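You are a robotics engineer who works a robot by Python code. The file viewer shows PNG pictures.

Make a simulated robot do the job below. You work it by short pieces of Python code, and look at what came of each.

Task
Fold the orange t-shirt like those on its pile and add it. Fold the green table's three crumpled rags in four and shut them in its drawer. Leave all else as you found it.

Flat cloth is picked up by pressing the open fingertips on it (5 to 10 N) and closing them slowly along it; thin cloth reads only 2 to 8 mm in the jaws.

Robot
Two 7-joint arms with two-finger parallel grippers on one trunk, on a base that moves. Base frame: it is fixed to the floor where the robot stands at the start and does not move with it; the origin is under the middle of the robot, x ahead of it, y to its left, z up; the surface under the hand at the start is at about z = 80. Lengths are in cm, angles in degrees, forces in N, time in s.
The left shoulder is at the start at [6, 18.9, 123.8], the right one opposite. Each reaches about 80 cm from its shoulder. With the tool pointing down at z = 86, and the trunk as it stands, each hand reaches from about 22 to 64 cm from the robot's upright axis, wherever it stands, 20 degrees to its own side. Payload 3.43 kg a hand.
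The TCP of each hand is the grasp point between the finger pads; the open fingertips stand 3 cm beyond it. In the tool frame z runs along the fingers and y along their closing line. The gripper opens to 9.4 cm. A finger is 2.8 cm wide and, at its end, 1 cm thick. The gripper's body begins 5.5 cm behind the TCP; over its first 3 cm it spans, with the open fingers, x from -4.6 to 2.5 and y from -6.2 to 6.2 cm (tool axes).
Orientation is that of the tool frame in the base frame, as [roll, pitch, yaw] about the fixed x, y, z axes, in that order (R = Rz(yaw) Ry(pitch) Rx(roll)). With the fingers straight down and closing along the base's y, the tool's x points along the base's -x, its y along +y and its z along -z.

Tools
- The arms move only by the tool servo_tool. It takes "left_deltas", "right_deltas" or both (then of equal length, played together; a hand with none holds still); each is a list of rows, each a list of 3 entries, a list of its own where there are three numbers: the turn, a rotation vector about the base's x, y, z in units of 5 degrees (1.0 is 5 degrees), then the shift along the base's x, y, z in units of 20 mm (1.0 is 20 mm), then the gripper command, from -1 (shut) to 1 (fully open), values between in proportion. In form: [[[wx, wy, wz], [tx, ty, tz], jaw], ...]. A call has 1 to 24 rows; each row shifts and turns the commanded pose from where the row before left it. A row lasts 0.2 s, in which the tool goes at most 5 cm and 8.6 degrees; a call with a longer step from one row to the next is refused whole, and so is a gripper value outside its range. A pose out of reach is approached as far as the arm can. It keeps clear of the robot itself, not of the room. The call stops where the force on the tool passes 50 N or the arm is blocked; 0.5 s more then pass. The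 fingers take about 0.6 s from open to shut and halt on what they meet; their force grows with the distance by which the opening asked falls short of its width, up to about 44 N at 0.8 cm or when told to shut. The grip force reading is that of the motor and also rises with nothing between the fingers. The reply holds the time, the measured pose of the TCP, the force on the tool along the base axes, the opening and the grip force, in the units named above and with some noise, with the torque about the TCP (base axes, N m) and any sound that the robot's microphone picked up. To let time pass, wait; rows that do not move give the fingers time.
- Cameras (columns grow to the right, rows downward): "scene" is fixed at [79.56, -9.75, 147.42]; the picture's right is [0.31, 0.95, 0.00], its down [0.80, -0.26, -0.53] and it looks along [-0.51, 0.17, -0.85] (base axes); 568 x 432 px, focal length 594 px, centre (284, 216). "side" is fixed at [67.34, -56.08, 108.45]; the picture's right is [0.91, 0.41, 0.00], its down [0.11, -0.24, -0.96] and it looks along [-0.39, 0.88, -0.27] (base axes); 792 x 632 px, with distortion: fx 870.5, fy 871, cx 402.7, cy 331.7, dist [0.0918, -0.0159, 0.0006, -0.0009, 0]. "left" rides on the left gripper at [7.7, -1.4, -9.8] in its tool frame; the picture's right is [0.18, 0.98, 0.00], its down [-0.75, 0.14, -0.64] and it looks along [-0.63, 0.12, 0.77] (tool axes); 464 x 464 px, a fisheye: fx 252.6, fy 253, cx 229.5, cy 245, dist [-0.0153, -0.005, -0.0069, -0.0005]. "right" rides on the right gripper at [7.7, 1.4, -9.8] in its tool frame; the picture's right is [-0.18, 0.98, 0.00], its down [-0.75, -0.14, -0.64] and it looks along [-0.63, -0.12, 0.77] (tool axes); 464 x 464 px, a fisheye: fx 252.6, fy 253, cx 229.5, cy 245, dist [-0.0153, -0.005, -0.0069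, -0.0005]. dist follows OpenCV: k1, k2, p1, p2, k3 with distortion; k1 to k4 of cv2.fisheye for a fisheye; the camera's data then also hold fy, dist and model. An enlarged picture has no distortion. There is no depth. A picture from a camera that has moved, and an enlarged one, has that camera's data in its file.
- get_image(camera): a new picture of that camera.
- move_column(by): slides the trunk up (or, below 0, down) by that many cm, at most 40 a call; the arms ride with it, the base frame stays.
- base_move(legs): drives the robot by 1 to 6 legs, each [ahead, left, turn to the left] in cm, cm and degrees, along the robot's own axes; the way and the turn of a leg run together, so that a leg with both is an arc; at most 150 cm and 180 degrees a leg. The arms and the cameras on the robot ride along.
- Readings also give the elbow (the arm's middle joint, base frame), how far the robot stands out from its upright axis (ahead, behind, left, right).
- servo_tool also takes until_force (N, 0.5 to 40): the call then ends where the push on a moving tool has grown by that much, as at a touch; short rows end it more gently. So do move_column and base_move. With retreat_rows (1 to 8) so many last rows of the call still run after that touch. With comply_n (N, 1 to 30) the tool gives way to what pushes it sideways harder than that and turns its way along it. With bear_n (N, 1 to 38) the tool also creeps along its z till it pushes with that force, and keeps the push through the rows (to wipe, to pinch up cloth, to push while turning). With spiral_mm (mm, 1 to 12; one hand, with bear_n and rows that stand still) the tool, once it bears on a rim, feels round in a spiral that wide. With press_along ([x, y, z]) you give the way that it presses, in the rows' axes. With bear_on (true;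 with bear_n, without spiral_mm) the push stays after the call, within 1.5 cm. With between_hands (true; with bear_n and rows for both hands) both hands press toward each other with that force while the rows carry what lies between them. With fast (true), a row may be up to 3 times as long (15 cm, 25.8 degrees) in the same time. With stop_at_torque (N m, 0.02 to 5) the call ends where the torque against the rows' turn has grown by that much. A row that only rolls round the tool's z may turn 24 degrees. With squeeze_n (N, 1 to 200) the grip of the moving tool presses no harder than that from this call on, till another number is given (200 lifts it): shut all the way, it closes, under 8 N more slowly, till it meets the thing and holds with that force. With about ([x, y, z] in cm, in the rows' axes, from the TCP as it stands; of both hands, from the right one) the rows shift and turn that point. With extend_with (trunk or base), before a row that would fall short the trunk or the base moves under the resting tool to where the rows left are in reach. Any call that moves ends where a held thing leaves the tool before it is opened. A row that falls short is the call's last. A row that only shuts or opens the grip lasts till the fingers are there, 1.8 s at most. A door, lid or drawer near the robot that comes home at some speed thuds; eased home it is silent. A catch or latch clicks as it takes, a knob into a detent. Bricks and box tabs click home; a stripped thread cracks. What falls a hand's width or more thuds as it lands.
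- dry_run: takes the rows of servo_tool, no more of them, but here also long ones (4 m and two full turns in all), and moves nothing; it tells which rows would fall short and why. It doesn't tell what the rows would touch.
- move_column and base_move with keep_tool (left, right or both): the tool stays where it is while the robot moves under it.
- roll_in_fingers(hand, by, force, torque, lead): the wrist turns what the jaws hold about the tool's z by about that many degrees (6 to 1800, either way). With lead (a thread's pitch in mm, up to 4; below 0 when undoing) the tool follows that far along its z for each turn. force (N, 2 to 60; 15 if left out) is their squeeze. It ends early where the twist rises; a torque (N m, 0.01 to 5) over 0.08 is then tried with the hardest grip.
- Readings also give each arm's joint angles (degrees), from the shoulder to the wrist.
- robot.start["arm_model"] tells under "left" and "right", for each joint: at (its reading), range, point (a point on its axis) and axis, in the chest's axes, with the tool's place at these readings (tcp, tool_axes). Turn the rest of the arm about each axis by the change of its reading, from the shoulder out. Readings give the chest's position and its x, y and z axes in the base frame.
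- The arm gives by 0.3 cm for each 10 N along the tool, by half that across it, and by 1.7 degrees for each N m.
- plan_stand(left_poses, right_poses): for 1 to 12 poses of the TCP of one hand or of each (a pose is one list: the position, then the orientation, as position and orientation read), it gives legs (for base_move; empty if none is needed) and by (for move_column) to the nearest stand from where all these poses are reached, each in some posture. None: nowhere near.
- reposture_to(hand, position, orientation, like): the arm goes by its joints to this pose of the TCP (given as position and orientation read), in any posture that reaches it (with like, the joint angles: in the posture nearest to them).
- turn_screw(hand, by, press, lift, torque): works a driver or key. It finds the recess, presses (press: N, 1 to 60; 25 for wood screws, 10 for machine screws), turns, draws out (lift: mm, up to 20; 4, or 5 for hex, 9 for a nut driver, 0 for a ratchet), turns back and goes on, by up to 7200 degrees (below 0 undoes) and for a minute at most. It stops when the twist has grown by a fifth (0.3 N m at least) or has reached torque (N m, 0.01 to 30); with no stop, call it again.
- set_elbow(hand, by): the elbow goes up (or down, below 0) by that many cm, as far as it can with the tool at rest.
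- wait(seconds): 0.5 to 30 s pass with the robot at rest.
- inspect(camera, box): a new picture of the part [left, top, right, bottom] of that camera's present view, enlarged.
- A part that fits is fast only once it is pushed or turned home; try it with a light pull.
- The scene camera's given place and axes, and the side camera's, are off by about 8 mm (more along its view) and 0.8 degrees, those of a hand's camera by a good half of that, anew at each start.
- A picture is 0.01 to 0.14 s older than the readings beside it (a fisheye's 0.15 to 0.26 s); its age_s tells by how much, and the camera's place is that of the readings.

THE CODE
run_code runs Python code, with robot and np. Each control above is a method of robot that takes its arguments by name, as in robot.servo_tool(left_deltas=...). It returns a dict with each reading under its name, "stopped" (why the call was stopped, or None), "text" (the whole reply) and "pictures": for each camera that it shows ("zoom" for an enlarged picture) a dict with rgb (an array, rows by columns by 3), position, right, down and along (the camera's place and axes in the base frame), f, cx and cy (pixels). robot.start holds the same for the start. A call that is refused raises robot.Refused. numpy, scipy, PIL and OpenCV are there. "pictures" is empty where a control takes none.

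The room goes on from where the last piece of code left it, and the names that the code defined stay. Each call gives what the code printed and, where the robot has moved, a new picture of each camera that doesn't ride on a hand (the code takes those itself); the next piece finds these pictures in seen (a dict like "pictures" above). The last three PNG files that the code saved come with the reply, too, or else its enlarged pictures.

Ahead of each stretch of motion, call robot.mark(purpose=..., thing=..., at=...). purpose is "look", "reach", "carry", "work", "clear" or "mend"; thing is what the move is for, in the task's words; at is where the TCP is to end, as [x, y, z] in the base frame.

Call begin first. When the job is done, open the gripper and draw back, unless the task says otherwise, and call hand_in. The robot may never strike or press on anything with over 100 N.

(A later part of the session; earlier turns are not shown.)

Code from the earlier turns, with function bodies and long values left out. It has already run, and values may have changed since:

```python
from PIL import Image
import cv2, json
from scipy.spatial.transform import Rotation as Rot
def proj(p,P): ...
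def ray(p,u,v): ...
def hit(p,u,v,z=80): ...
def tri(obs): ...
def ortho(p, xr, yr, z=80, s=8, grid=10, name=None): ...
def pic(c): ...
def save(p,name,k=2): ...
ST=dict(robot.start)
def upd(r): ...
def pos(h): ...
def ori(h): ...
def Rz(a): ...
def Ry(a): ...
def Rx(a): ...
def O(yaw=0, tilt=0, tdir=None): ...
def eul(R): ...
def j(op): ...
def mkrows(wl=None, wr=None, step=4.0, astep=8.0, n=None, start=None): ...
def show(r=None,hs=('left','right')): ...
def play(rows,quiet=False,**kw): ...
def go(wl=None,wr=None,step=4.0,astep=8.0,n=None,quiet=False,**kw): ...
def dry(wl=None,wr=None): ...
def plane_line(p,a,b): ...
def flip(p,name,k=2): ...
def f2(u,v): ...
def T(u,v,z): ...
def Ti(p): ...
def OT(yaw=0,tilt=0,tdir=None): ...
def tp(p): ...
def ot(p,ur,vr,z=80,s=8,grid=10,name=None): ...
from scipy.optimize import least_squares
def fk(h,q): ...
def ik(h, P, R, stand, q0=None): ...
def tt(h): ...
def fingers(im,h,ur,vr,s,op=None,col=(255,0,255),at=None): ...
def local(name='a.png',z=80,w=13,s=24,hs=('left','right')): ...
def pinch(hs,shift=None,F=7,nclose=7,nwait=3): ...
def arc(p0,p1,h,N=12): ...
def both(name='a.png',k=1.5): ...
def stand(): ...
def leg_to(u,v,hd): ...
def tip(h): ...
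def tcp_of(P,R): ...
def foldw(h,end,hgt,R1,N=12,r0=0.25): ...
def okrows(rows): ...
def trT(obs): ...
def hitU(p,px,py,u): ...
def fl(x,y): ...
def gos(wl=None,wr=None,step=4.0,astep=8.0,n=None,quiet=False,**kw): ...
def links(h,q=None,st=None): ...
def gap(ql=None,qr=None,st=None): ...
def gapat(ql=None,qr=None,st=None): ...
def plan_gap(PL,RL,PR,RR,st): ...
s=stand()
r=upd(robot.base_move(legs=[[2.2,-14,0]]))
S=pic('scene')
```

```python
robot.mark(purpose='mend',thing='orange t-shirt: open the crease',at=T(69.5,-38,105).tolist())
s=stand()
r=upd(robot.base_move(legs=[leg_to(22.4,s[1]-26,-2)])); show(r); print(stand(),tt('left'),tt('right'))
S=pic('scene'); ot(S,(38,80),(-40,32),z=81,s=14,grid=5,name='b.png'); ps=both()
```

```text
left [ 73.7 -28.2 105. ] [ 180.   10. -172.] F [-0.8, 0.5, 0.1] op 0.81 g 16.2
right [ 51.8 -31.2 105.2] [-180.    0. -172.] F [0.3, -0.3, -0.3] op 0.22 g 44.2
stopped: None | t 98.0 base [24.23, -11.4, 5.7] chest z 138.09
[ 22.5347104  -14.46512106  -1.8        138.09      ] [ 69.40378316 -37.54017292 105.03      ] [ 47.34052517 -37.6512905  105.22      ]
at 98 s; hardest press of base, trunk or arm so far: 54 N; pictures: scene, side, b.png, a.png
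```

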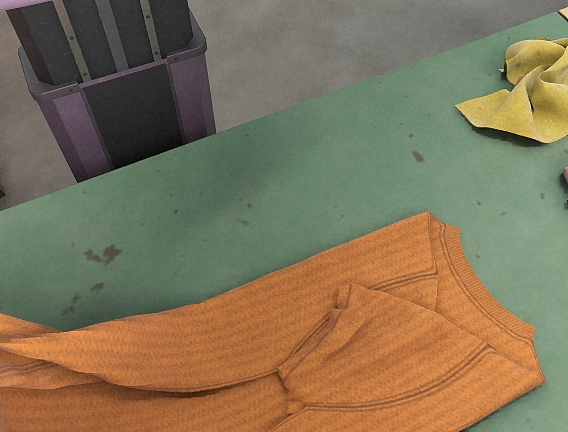

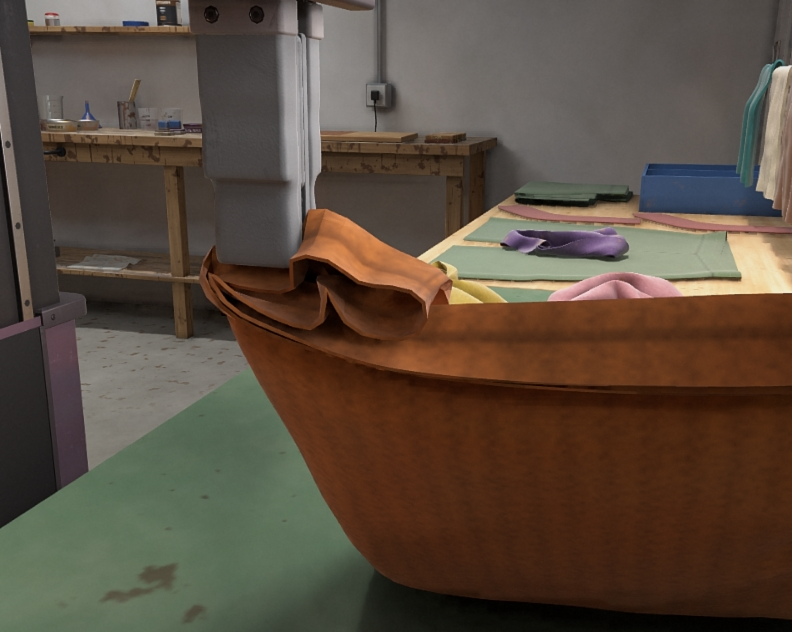

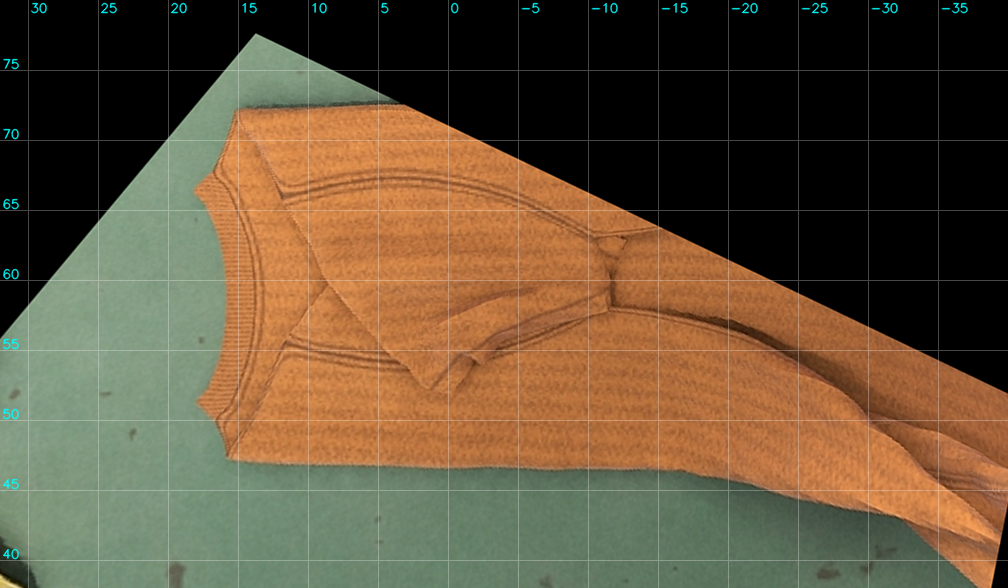

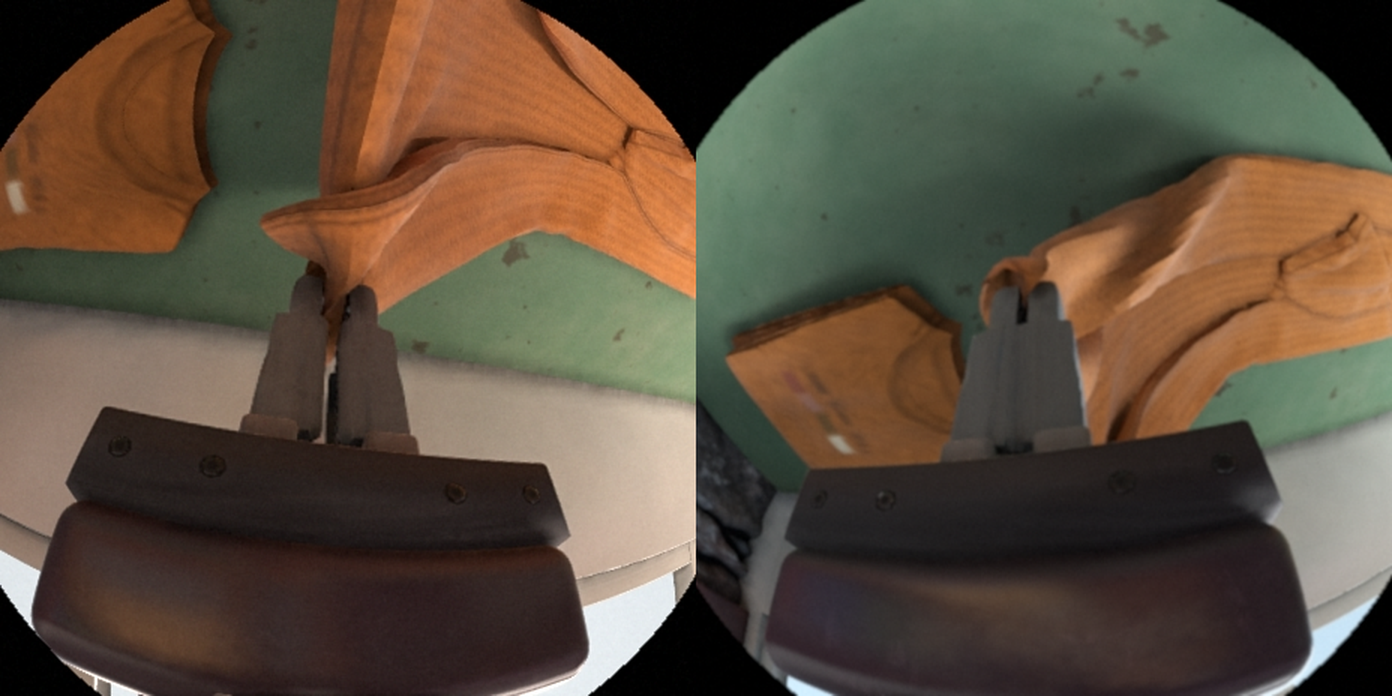

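```python
robot.mark(purpose='work',thing='orange t-shirt: fold the hem up to the collar',at=T(69.7,8,86.5).tolist())
r=upd(robot.move_column(by=-10)); assert not r['stopped']
s=stand()
r=upd(robot.base_move(legs=[leg_to(20.4,s[1]+34,-1.8)])); show(r); print(stand(),tt('left'),tt('right'))
S=pic('scene'); ot(S,(38,80),(-40,32),z=81,s=14,grid=5,name='b.png'); ps=both()
```

```text
left [67.1  5.  95.1] [ 180.   10. -173.] F [-0.7, 0.1, 0.1] op 0.81 g 16.1
right [45.3  2.2 95.3] [-180.    0. -173.] F [0.5, -0.3, -0.3] op 0.22 g 44.1
stopped: None | t 102.8 base [17.9, 22.5, 5.1] chest z 128.26
[ 20.68370234  19.97109054  -2.4        128.26      ] [67.19971532 -3.79377927 95.1       ] [45.18108621 -3.71913284 95.27      ]
at 103 s; hardest press of base, trunk or arm so far: 54 N; pictures: scene, side, b.png, a.png
```

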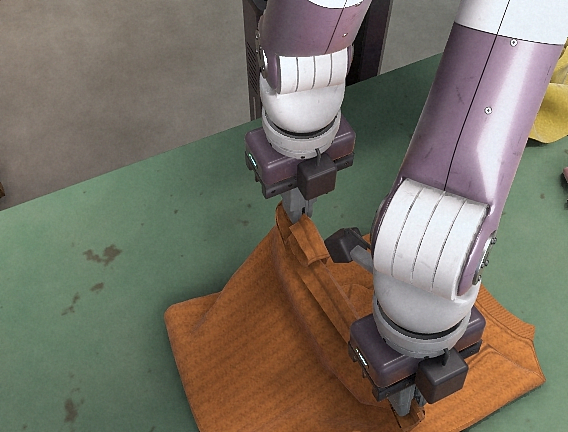

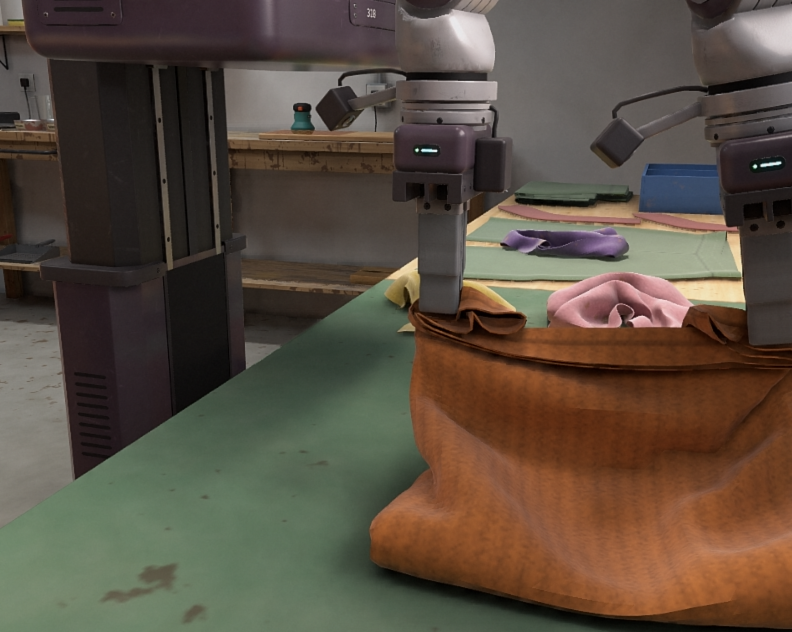

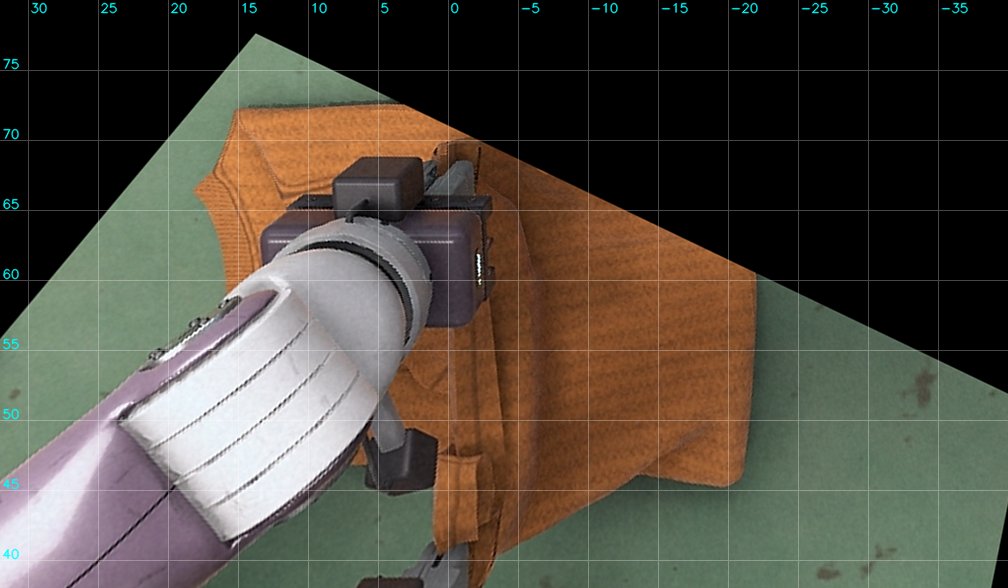

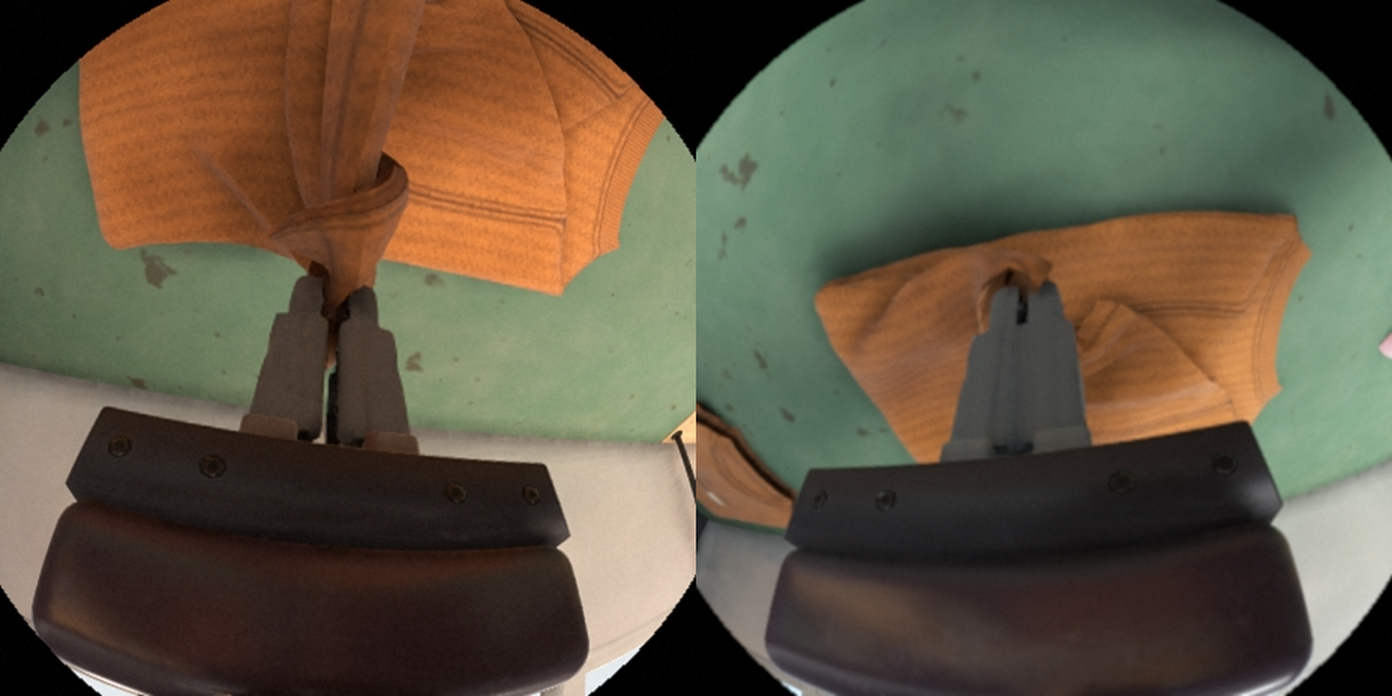

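```python
RL1=OT(0,7,-45); RR1=OT(0,7,90); RL2=OT(0,12,-80); RR2=OT(0,12,80)
st=stand()
print(plan_gap(T(69,1.5,87),RL1,T(46.8,1.5,87),RR1,st)); print(plan_gap(T(69.4,7,84),RL2,T(47.4,7,84),RR2,st))
gos([(tcp_of(T(69,1.5,87),RL1),RL1)],[(tcp_of(T(46.8,1.5,87),RR1),RR1)],n=4); print(gapat())
gos([(tcp_of(T(69.4,6.5,84.2),RL2),RL2)],[(tcp_of(T(47.4,6.5,84.2),RR2),RR2)],n=4); print(gapat())
S=pic('scene'); ot(S,(38,80),(-40,32),z=81.5,s=14,grid=5,name='b.png'); ps=both()
```

```text
(0.0, 0.0, (14.2, np.float64(3.2), array([ 60.,   9., 120.]), np.float64(3.2), array([ 53.,  -2., 122.])))
(0.0, 0.0, (15.3, np.float64(2.9), array([ 60.,  17., 123.]), np.float64(2.9), array([ 54.,   3., 124.])))
left [67.9 10.6 89.9] [-175.    5. -172.] F [-0.8, -0.2, 0.1] op 0.81 g 15.5
right [46.2  7.2 90. ] [ 173.   -0. -173.] F [0.2, -0.5, -0.3] op 0.22 g 44.2
stopped: None | t 104.1 base [17.9, 22.5, 5.0] chest z 128.27
(13.9, np.float64(3.1), array([ 59.,  10., 122.]), np.float64(3.1), array([ 53.,  -2., 125.]))
left [67.8 16.2 87.1] [-168.    2. -172.] F [-0.7, -0.4, 0.4] op 0.81 g 15.1
right [46.2 12.  87.1] [ 168.    2. -173.] F [0.0, -0.6, -0.1] op 0.22 g 44.3
stopped: None | t 105.5 base [17.9, 22.5, 5.0] chest z 128.27
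(15.4, np.float64(2.9), array([ 60.,  17., 123.]), np.float64(2.9), array([ 55.,   2., 124.]))
at 106 s; hardest press of base, trunk or arm so far: 54 N; pictures: scene, side, b.png, a.png
```

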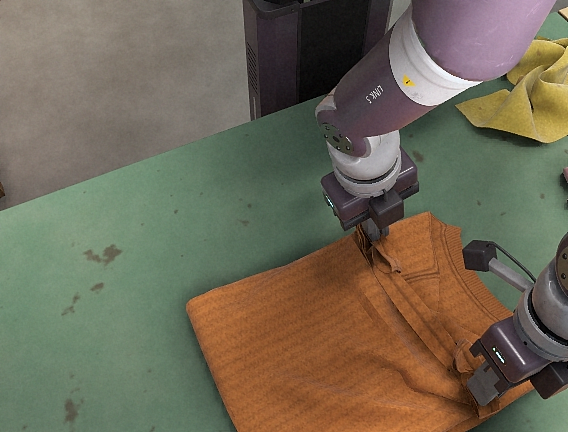

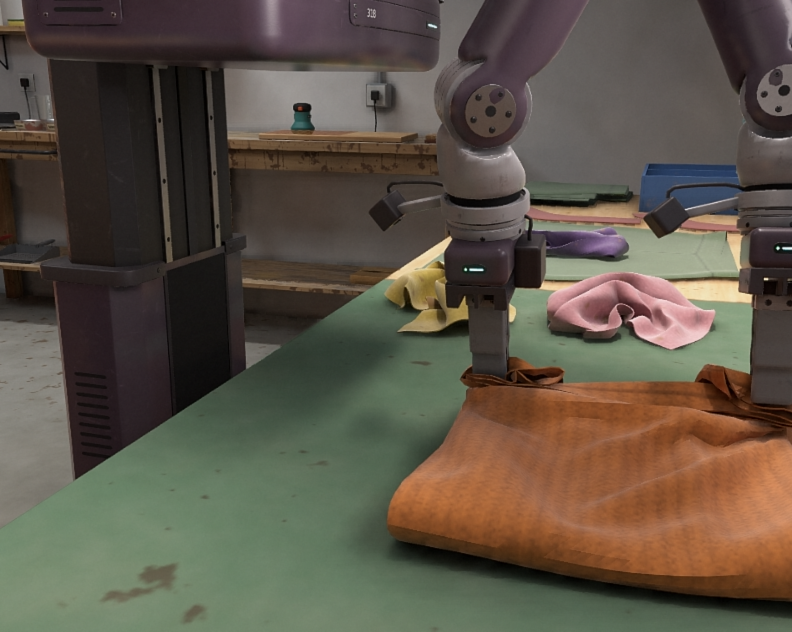

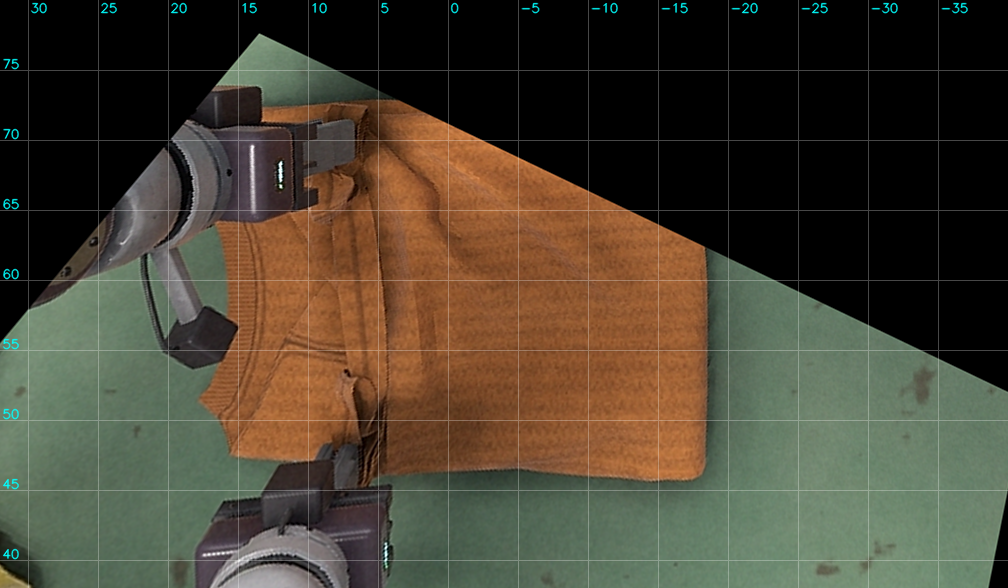

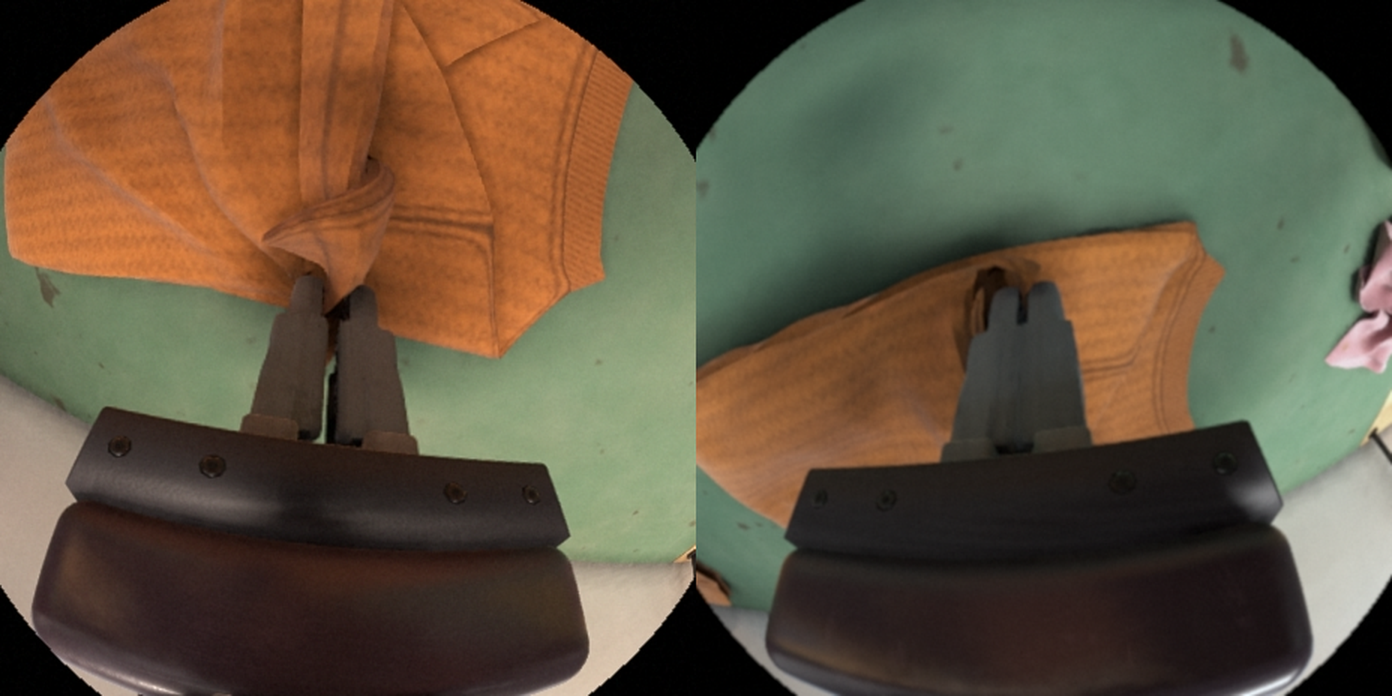

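```python
robot.mark(purpose='clear',thing='orange t-shirt',at=T(68,13,97).tolist())
pl,pr=pos('left'),pos('right')
gos([(pl+T(0,1.5,0.3),None,j(3.5)),(pl+T(0,3,5),None,j(4.5)),(T(69,14,97),OT(0,8,-60),j(6))],[(pr+T(0,1.5,0.3),None,j(3.5)),(pr+T(0.5,2.3,5),None,j(4.5)),(T(49,3,96),OT(0,10,80),j(6))],n=[4,2,2]); print(gapat())
S=pic('scene'); ot(S,(38,80),(-40,32),z=81.5,s=14,grid=5,name='b.png'); ps=both()
```

```text
left [66.6 23.  97. ] [-173.    4. -172.] F [-0.3, 0.8, 0.1] op 5.99 g 0.1
right [48.2  9.4 96.1] [ 170.    2. -173.] F [-0.5, -0.2, 0.0] op 6.03 g 0.0
stopped: None | t 107.8 base [17.9, 22.5, 5.1] chest z 128.26
(22.4, np.float64(3.1), array([ 61.,  20., 131.]), np.float64(2.9), array([ 53.,  -1., 134.]))
at 108 s; hardest press of base, trunk or arm so far: 54 N; pictures: scene, side, b.png, a.png
```

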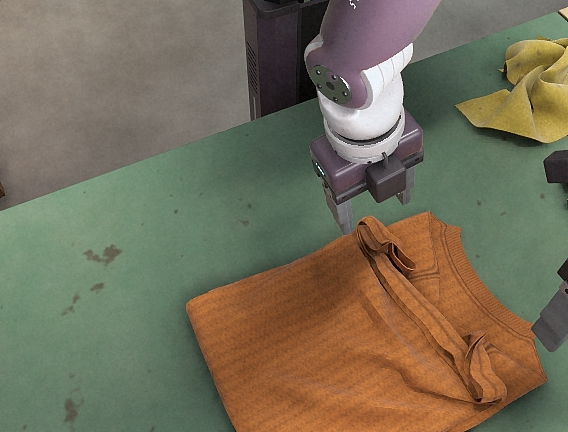

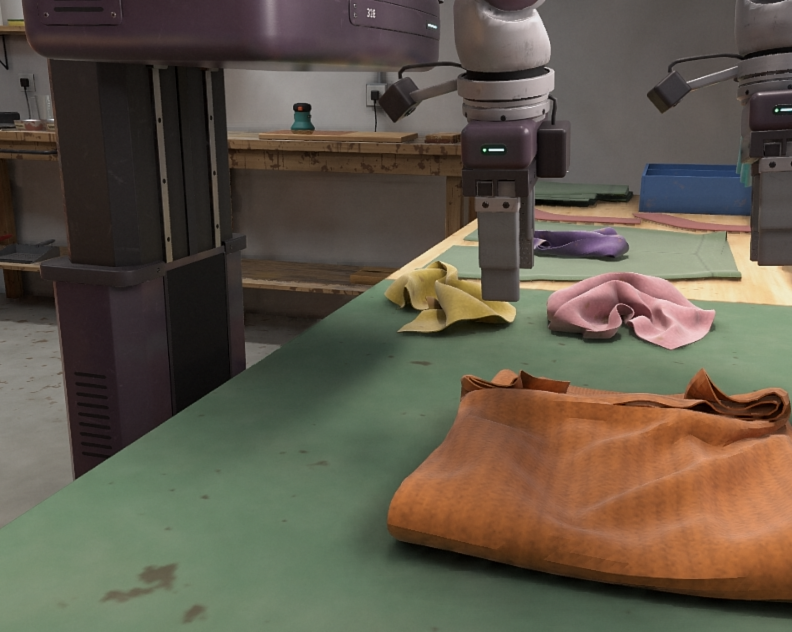

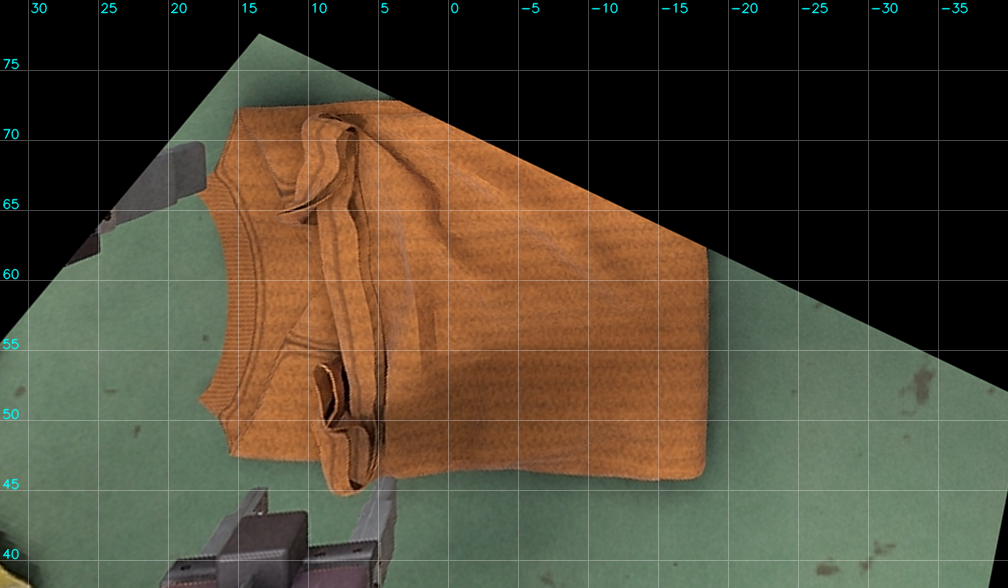

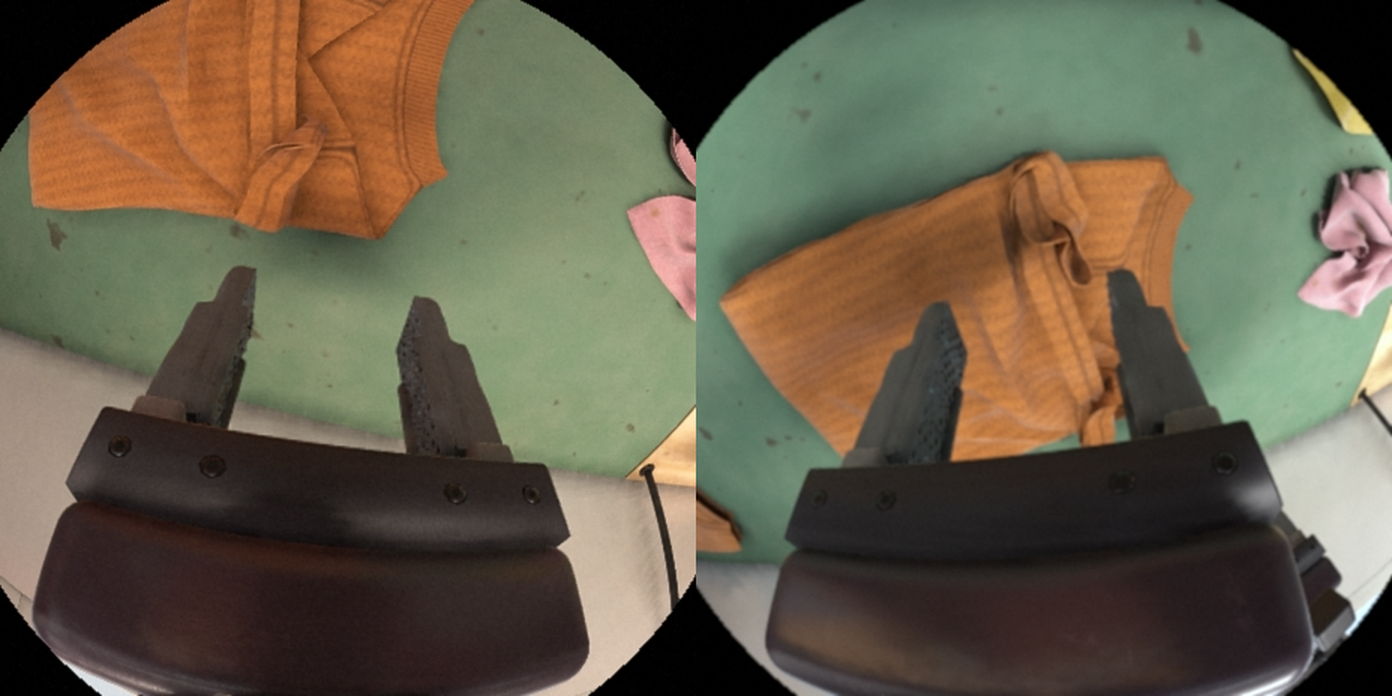

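```python
a=robot.inspect(camera='scene',box=[320,200,560,420])['pictures']['zoom']; save(a,'a.png',1.9)
b=robot.inspect(camera='side',box=[440,345,792,460])['pictures']['zoom']; save(b,'b.png',1.5)
c=robot.inspect(camera='right',box=[170,85,320,235])['pictures']['zoom']; d=robot.inspect(camera='left',box=[120,10,280,170])['pictures']['zoom']
Image.fromarray(np.hstack([c['rgb'],d['rgb']])).resize((1392,696),Image.LANCZOS).save('c.png')
```

```text
at 108 s; hardest press of base, trunk or arm so far: 54 N; pictures: a.png, b.png, c.png
```

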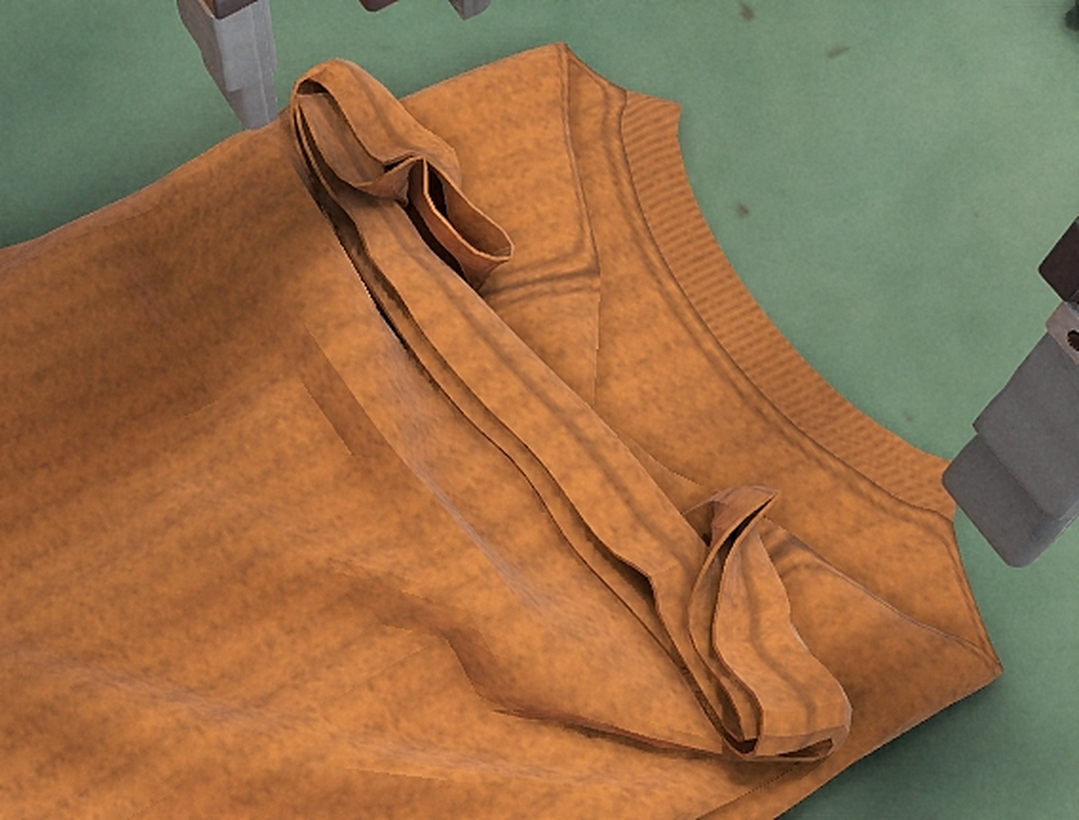

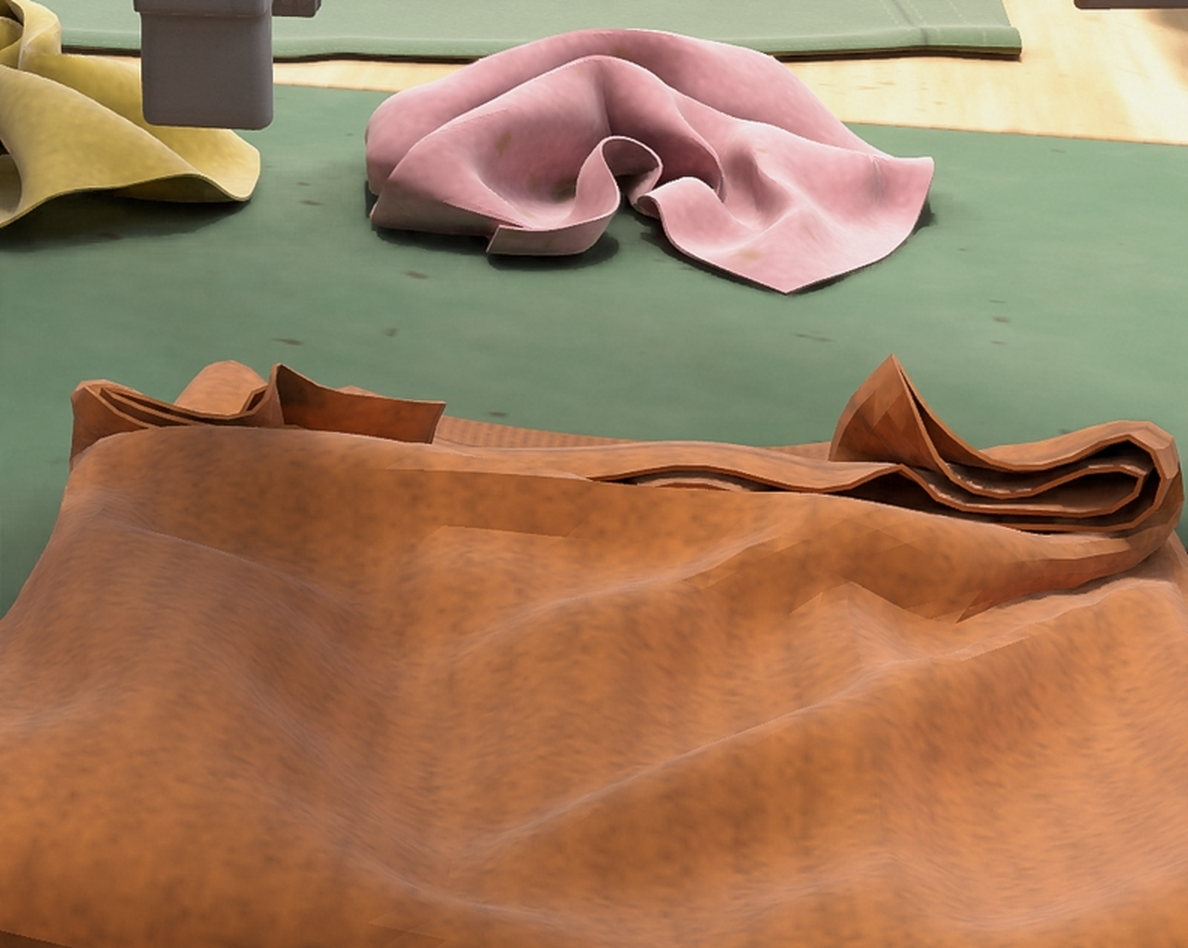

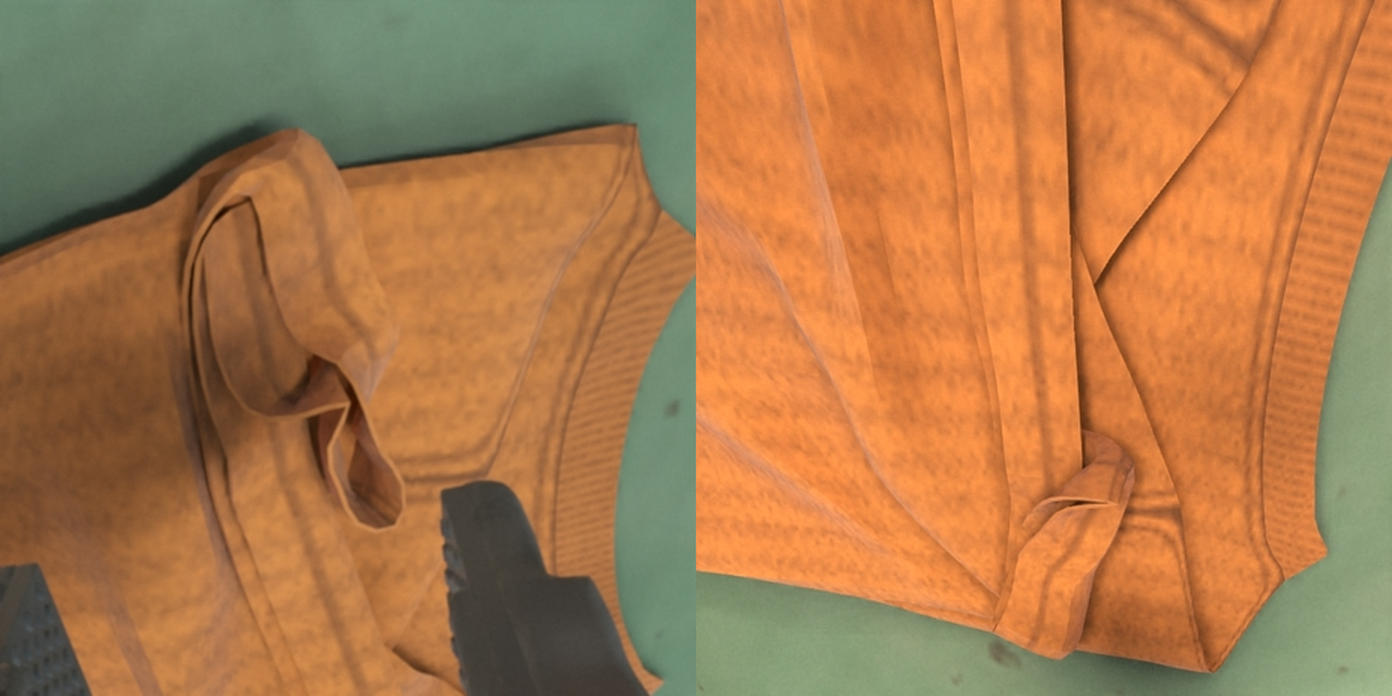

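```python
Zh_s,Zh_d=a,b
S5=pic('scene'); D5=pic('side'); L5,R5=ps; ST5=dict(ST)
def crop(p,pts,name,k=6,w=22,cols=6):
    tiles=[]
    for i,P in enumerate(pts):
        u,v,ok=proj(p,P); u=float(u);v=float(v)
        x0=int(round(u))-w;y0=int(round(v))-w
        M=np.array([[k,0,-(x0)*k+(k-1)/2],[0,k,-(y0)*k+(k-1)/2]],float)
        t=cv2.warpAffine(np.ascontiguousarray(p['rgb']),M,(2*w*k,2*w*k),flags=cv2.INTER_CUBIC)
        cv2.drawMarker(t,(int((u-x0)*k+k/2),int((v-y0)*k+k/2)),(255,0,255),0,10,1); cv2.putText(t,'%d: %d,%d'%(i,x0,y0),(3,14),0,.45,(0,255,255),1)
        tiles.append(t)
    while len(tiles)%cols: tiles.append(tiles[0]*0)
    Image.fromarray(np.vstack([np.hstack(tiles[i:i+cols]) for i in range(0,len(tiles),cols)])).save(name)
ims=[ot(p,(15,80),(-40,45),z=80.15,s=8,grid=5) for p in(S5,D5,L5,R5)]
Image.fromarray(np.vstack([np.hstack(ims[:2]),np.hstack(ims[2:])])).save('a.png')
```

```text
at 108 s; hardest press of base, trunk or arm so far: 54 N; pictures: a.png
```

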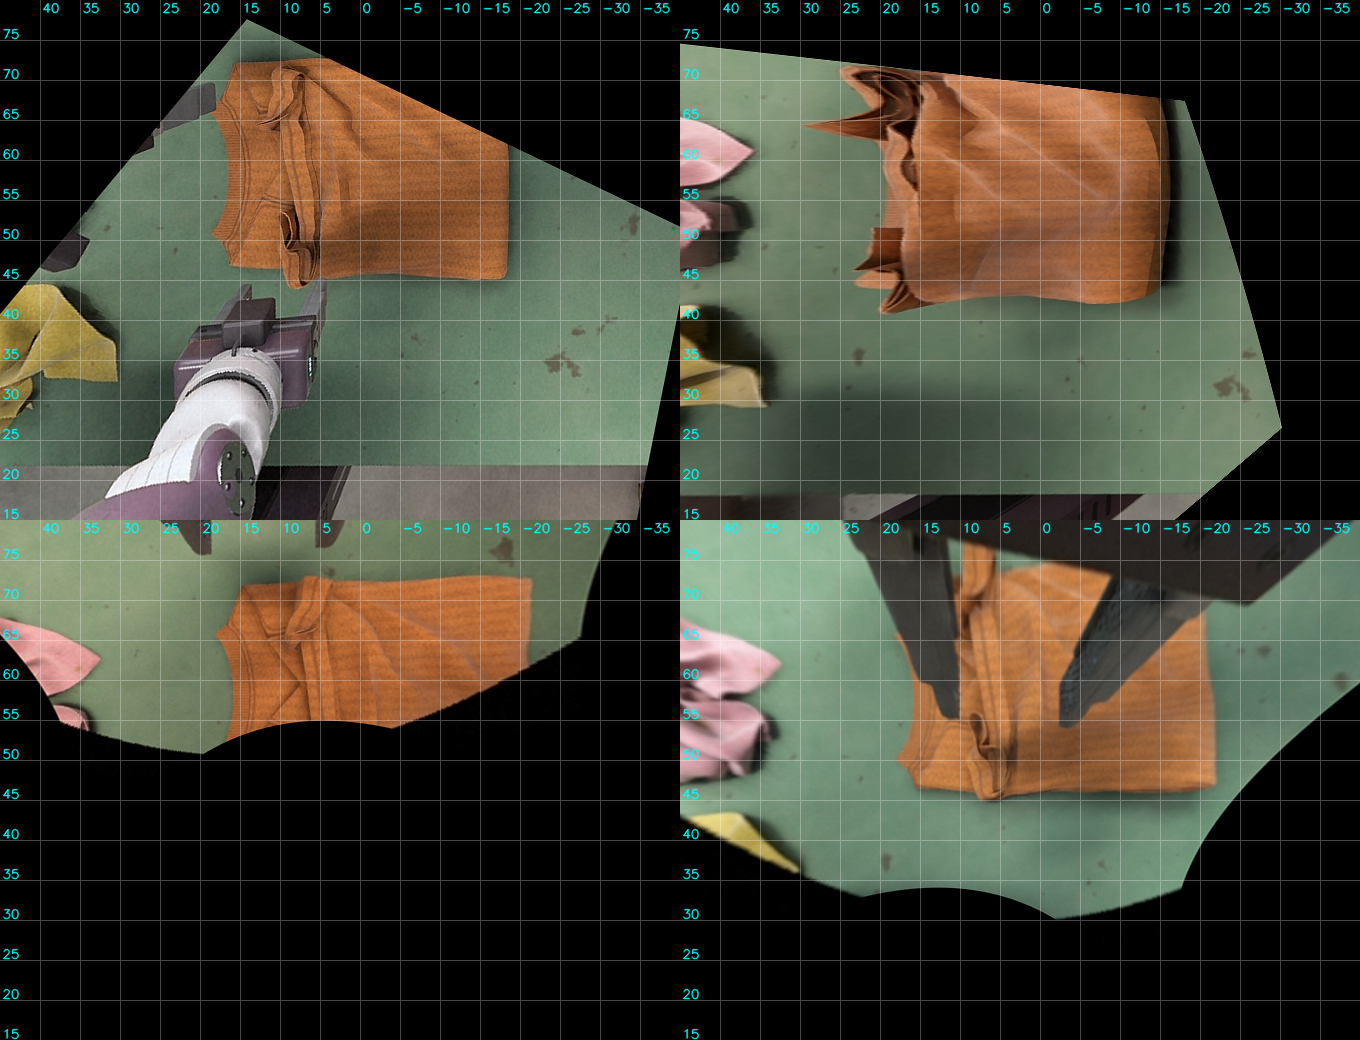

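```python
ZT=80.15
def px(p,u,v,z=ZT):
    a,b,_=proj(p,T(u,v,z)); return (float(a),float(b))
def fpt(st,h,x,sg,dy,z=3):
    R=Rot.from_euler('xyz',st[h+'_orientation'],degrees=True); return np.array(st[h+'_position'])+R.apply([x,sg*(st[h+'_opening']/2+dy),z])
s0=robot.start
obsS=[(T(37.4,19.3,ZT),(419,157)),(T(37,-7.9,ZT),px(S5,37.6,-7.1)),(T(47.7,22.6,ZT),px(S5,48.75,22.9)),(T(50,18,80.5),px(S5,51,18.6)),(T(65.8,18.1,80.5),px(S5,66.4,18.5)),
      (T(27.3,-4.1,80.4),(240,165)),(T(18.8,9.7,80.3),(301,96)),(T(32.3,-2.1,80.4),(264,186)),
      (fpt(s0,'right',-1.0,-1,.5),(78,133)),(fpt(s0,'right',-1.0,1,.5),(179,109)),(fpt(s0,'left',-1.0,-1,.5),(416,189))]
st13={'left_position':[24.6,9.2,87.],'left_orientation':[180,0,97.5],'left_opening':3.81}
obsD=[(T(37.4,19.3,ZT),px(D5,35.5,22.75)),(T(37,-7.9,ZT),px(D5,34.9,-5.1)),(T(47.7,22.6,ZT),px(D5,46.3,26.4)),(T(62.4,32.4,80.3),px(D5,61.3,35.9)),
      (T(27.3,-4.1,80.4),(234,432)),(T(18.8,9.7,80.3),(221,374)),(T(32.3,-2.1,80.4),(296,431)),
      (fpt(ST5,'right',0,-1,1),(501,301)),(fpt(s0,'right',0,-1,1),(111,218)),(fpt(s0,'right',0,1,0),(221,199)),(fpt(s0,'left',0,-1,1),(512,253)),
      (fpt(st13,'left',-1.0,-1,.5),(237,356)),(fpt(st13,'left',-1.0,1,.5),(284,360))]
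def adj(p,c):
    q=dict(p); R=Rot.from_rotvec(np.radians(c[3:])); q['position']=np.asarray(p['position'])+c[:3]
    for k in('right','down','along'): q[k]=R.apply(np.array(p[k],float))
    return q
CAL={}
for nm,p,obs in(('scene',S5,obsS),('side',D5,obsD)):
    P=np.array([o[0] for o in obs]); U=np.array([o[1] for o in obs],float)
    def res(c):
        u,v,_=proj(adj(p,c),P); return np.r_[(u-U[:,0])/2,(v-U[:,1])/2,c[:3]/1.0,c[3:]/0.8]
    s=least_squares(res,np.zeros(6)); CAL[nm]=s.x; n=len(obs)
    print(nm,np.round(s.x,2),np.round(np.c_[s.fun[:n],s.fun[n:2*n]]*2,1).tolist())
def cpic(c): return adj(pic(c),CAL[c]) if c in CAL else pic(c)
def zoom(c,box):
    p=robot.inspect(camera=c,box=[int(x) for x in box])['pictures']['zoom']; return adj(p,CAL[c]) if c in CAL else p
A=adj(Zh_s,CAL['scene']); B=adj(Zh_d,CAL['side'])
for nm,qa,qb in[('far flap tip',(775,492),(893,356)),('hem kink',(652,575),(903,465)),('near flap end',(512,255),(444,402)),('near flap kink',(422,158),(277,366)),('near loop',(298,88),(80,385)),('far loop',(757,757),(1180,490)),('far loop bottom',(700,700),(1040,535))]:
    print(nm,trT([(A,qa[0]/1.9,qa[1]/1.9),(B,qb[0]/1.5,qb[1]/1.5)]))
```

```text
scene [-0.4   0.54  0.87 -0.86  0.19  0.28] [[-2.8, 1.3], [-0.5, 5.0], [-0.0, 0.2], [-1.2, -0.0], [1.7, 1.9], [-0.9, -1.2], [-1.5, -2.1], [2.2, -1.6], [2.6, -0.7], [-0.7, -0.7], [0.2, -2.4]]
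side [ 1.47 -0.97 -0.09 -0.22 -0.29  0.2 ] [[1.5, 1.0], [3.0, 3.1], [-1.1, 1.9], [0.3, -0.4], [-1.6, -0.9], [-0.3, -0.9], [1.1, -2.0], [0.7, -0.5], [-0.0, 0.4], [-0.6, -0.6], [-1.6, -0.4], [-0.8, -0.6], [-0.5, -0.0]]
far flap tip (array([64.6, 10.5, 85.1]), array([0.09, 0.09]))
hem kink (array([64.9,  6.3, 83.7]), array([0.08, 0.08]))
near flap end (array([53.8,  8.4, 83.5]), array([0.05, 0.05]))
near flap kink (array([49.7,  7.2, 84.3]), array([0.02, 0.02]))
near loop (array([45.2,  5. , 84. ]), array([0.18, 0.18]))
far loop (array([70.8,  5.8, 83.9]), array([0.21, 0.21]))
far loop bottom (array([68.2,  6. , 82.3]), array([0.1, 0.1]))
at 108 s; hardest press of base, trunk or arm so far: 54 N; pictures: none, as the robot has not moved
```

```python
RL=OT(0,5,-90); RR=OT(0,14,90)
def tw(u,v,z,R,g=None): return (tcp_of(T(u,v,z),R),R,g)
st=stand(); print(plan_gap(T(68.8,14.5,82.4),RL,T(47.8,14.5,82.5),RR,st),plan_gap(T(68.8,2,82.8),RL,T(47.8,1,83),RR,st))
robot.mark(purpose='work',thing='orange t-shirt: smooth the hem flat',at=T(68.8,14.5,85.5).tolist())
gos([tw(68.8,2,86.5,RL,j(0.8)),tw(68.8,2.5,82.9,RL),tw(68.8,8,82.7,RL),tw(68.8,14,82.4,RL),tw(68.8,16,88,RL)],
    [tw(48,0.5,86.5,RR,j(0.8)),tw(47.9,1.5,83.2,RR),tw(47.9,7,82.9,RR),tw(47.9,13,82.5,RR),tw(48.5,13,88,RR)],n=[4,2,5,4,2]); print(gapat())
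a=zoom('scene',[320,200,560,420]); save(a,'a.png',1.6)
b=zoom('side',[440,345,792,460]); save(b,'b.png',1.3)
ps=both('c.png')
```

```text
(0.0, 0.1, (11.5, np.float64(2.6), array([ 60.,  21., 124.]), np.float64(2.8), array([ 54.,  11., 123.]))) (0.0, 0.1, (19.0, np.float64(3.4), array([ 63.,   9., 113.]), np.float64(3.4), array([ 52.,  -6., 115.])))
left [66.2 25.  91.1] [-175.   -0. -172.] F [-0.8, 0.3, 0.2] op 0.81 g 0.1
right [46.4 18.5 90.9] [ 166.   -0. -173.] F [-0.1, -0.2, -0.2] op 0.81 g 0.2
stopped: None | t 112.3 base [17.9, 22.5, 5.1] chest z 128.27
(14.2, np.float64(2.9), array([ 61.,  21., 128.]), np.float64(2.9), array([ 54.,   9., 128.]))
at 112 s; hardest press of base, trunk or arm so far: 54 N; pictures: scene, side, a.png, b.png, c.png
```

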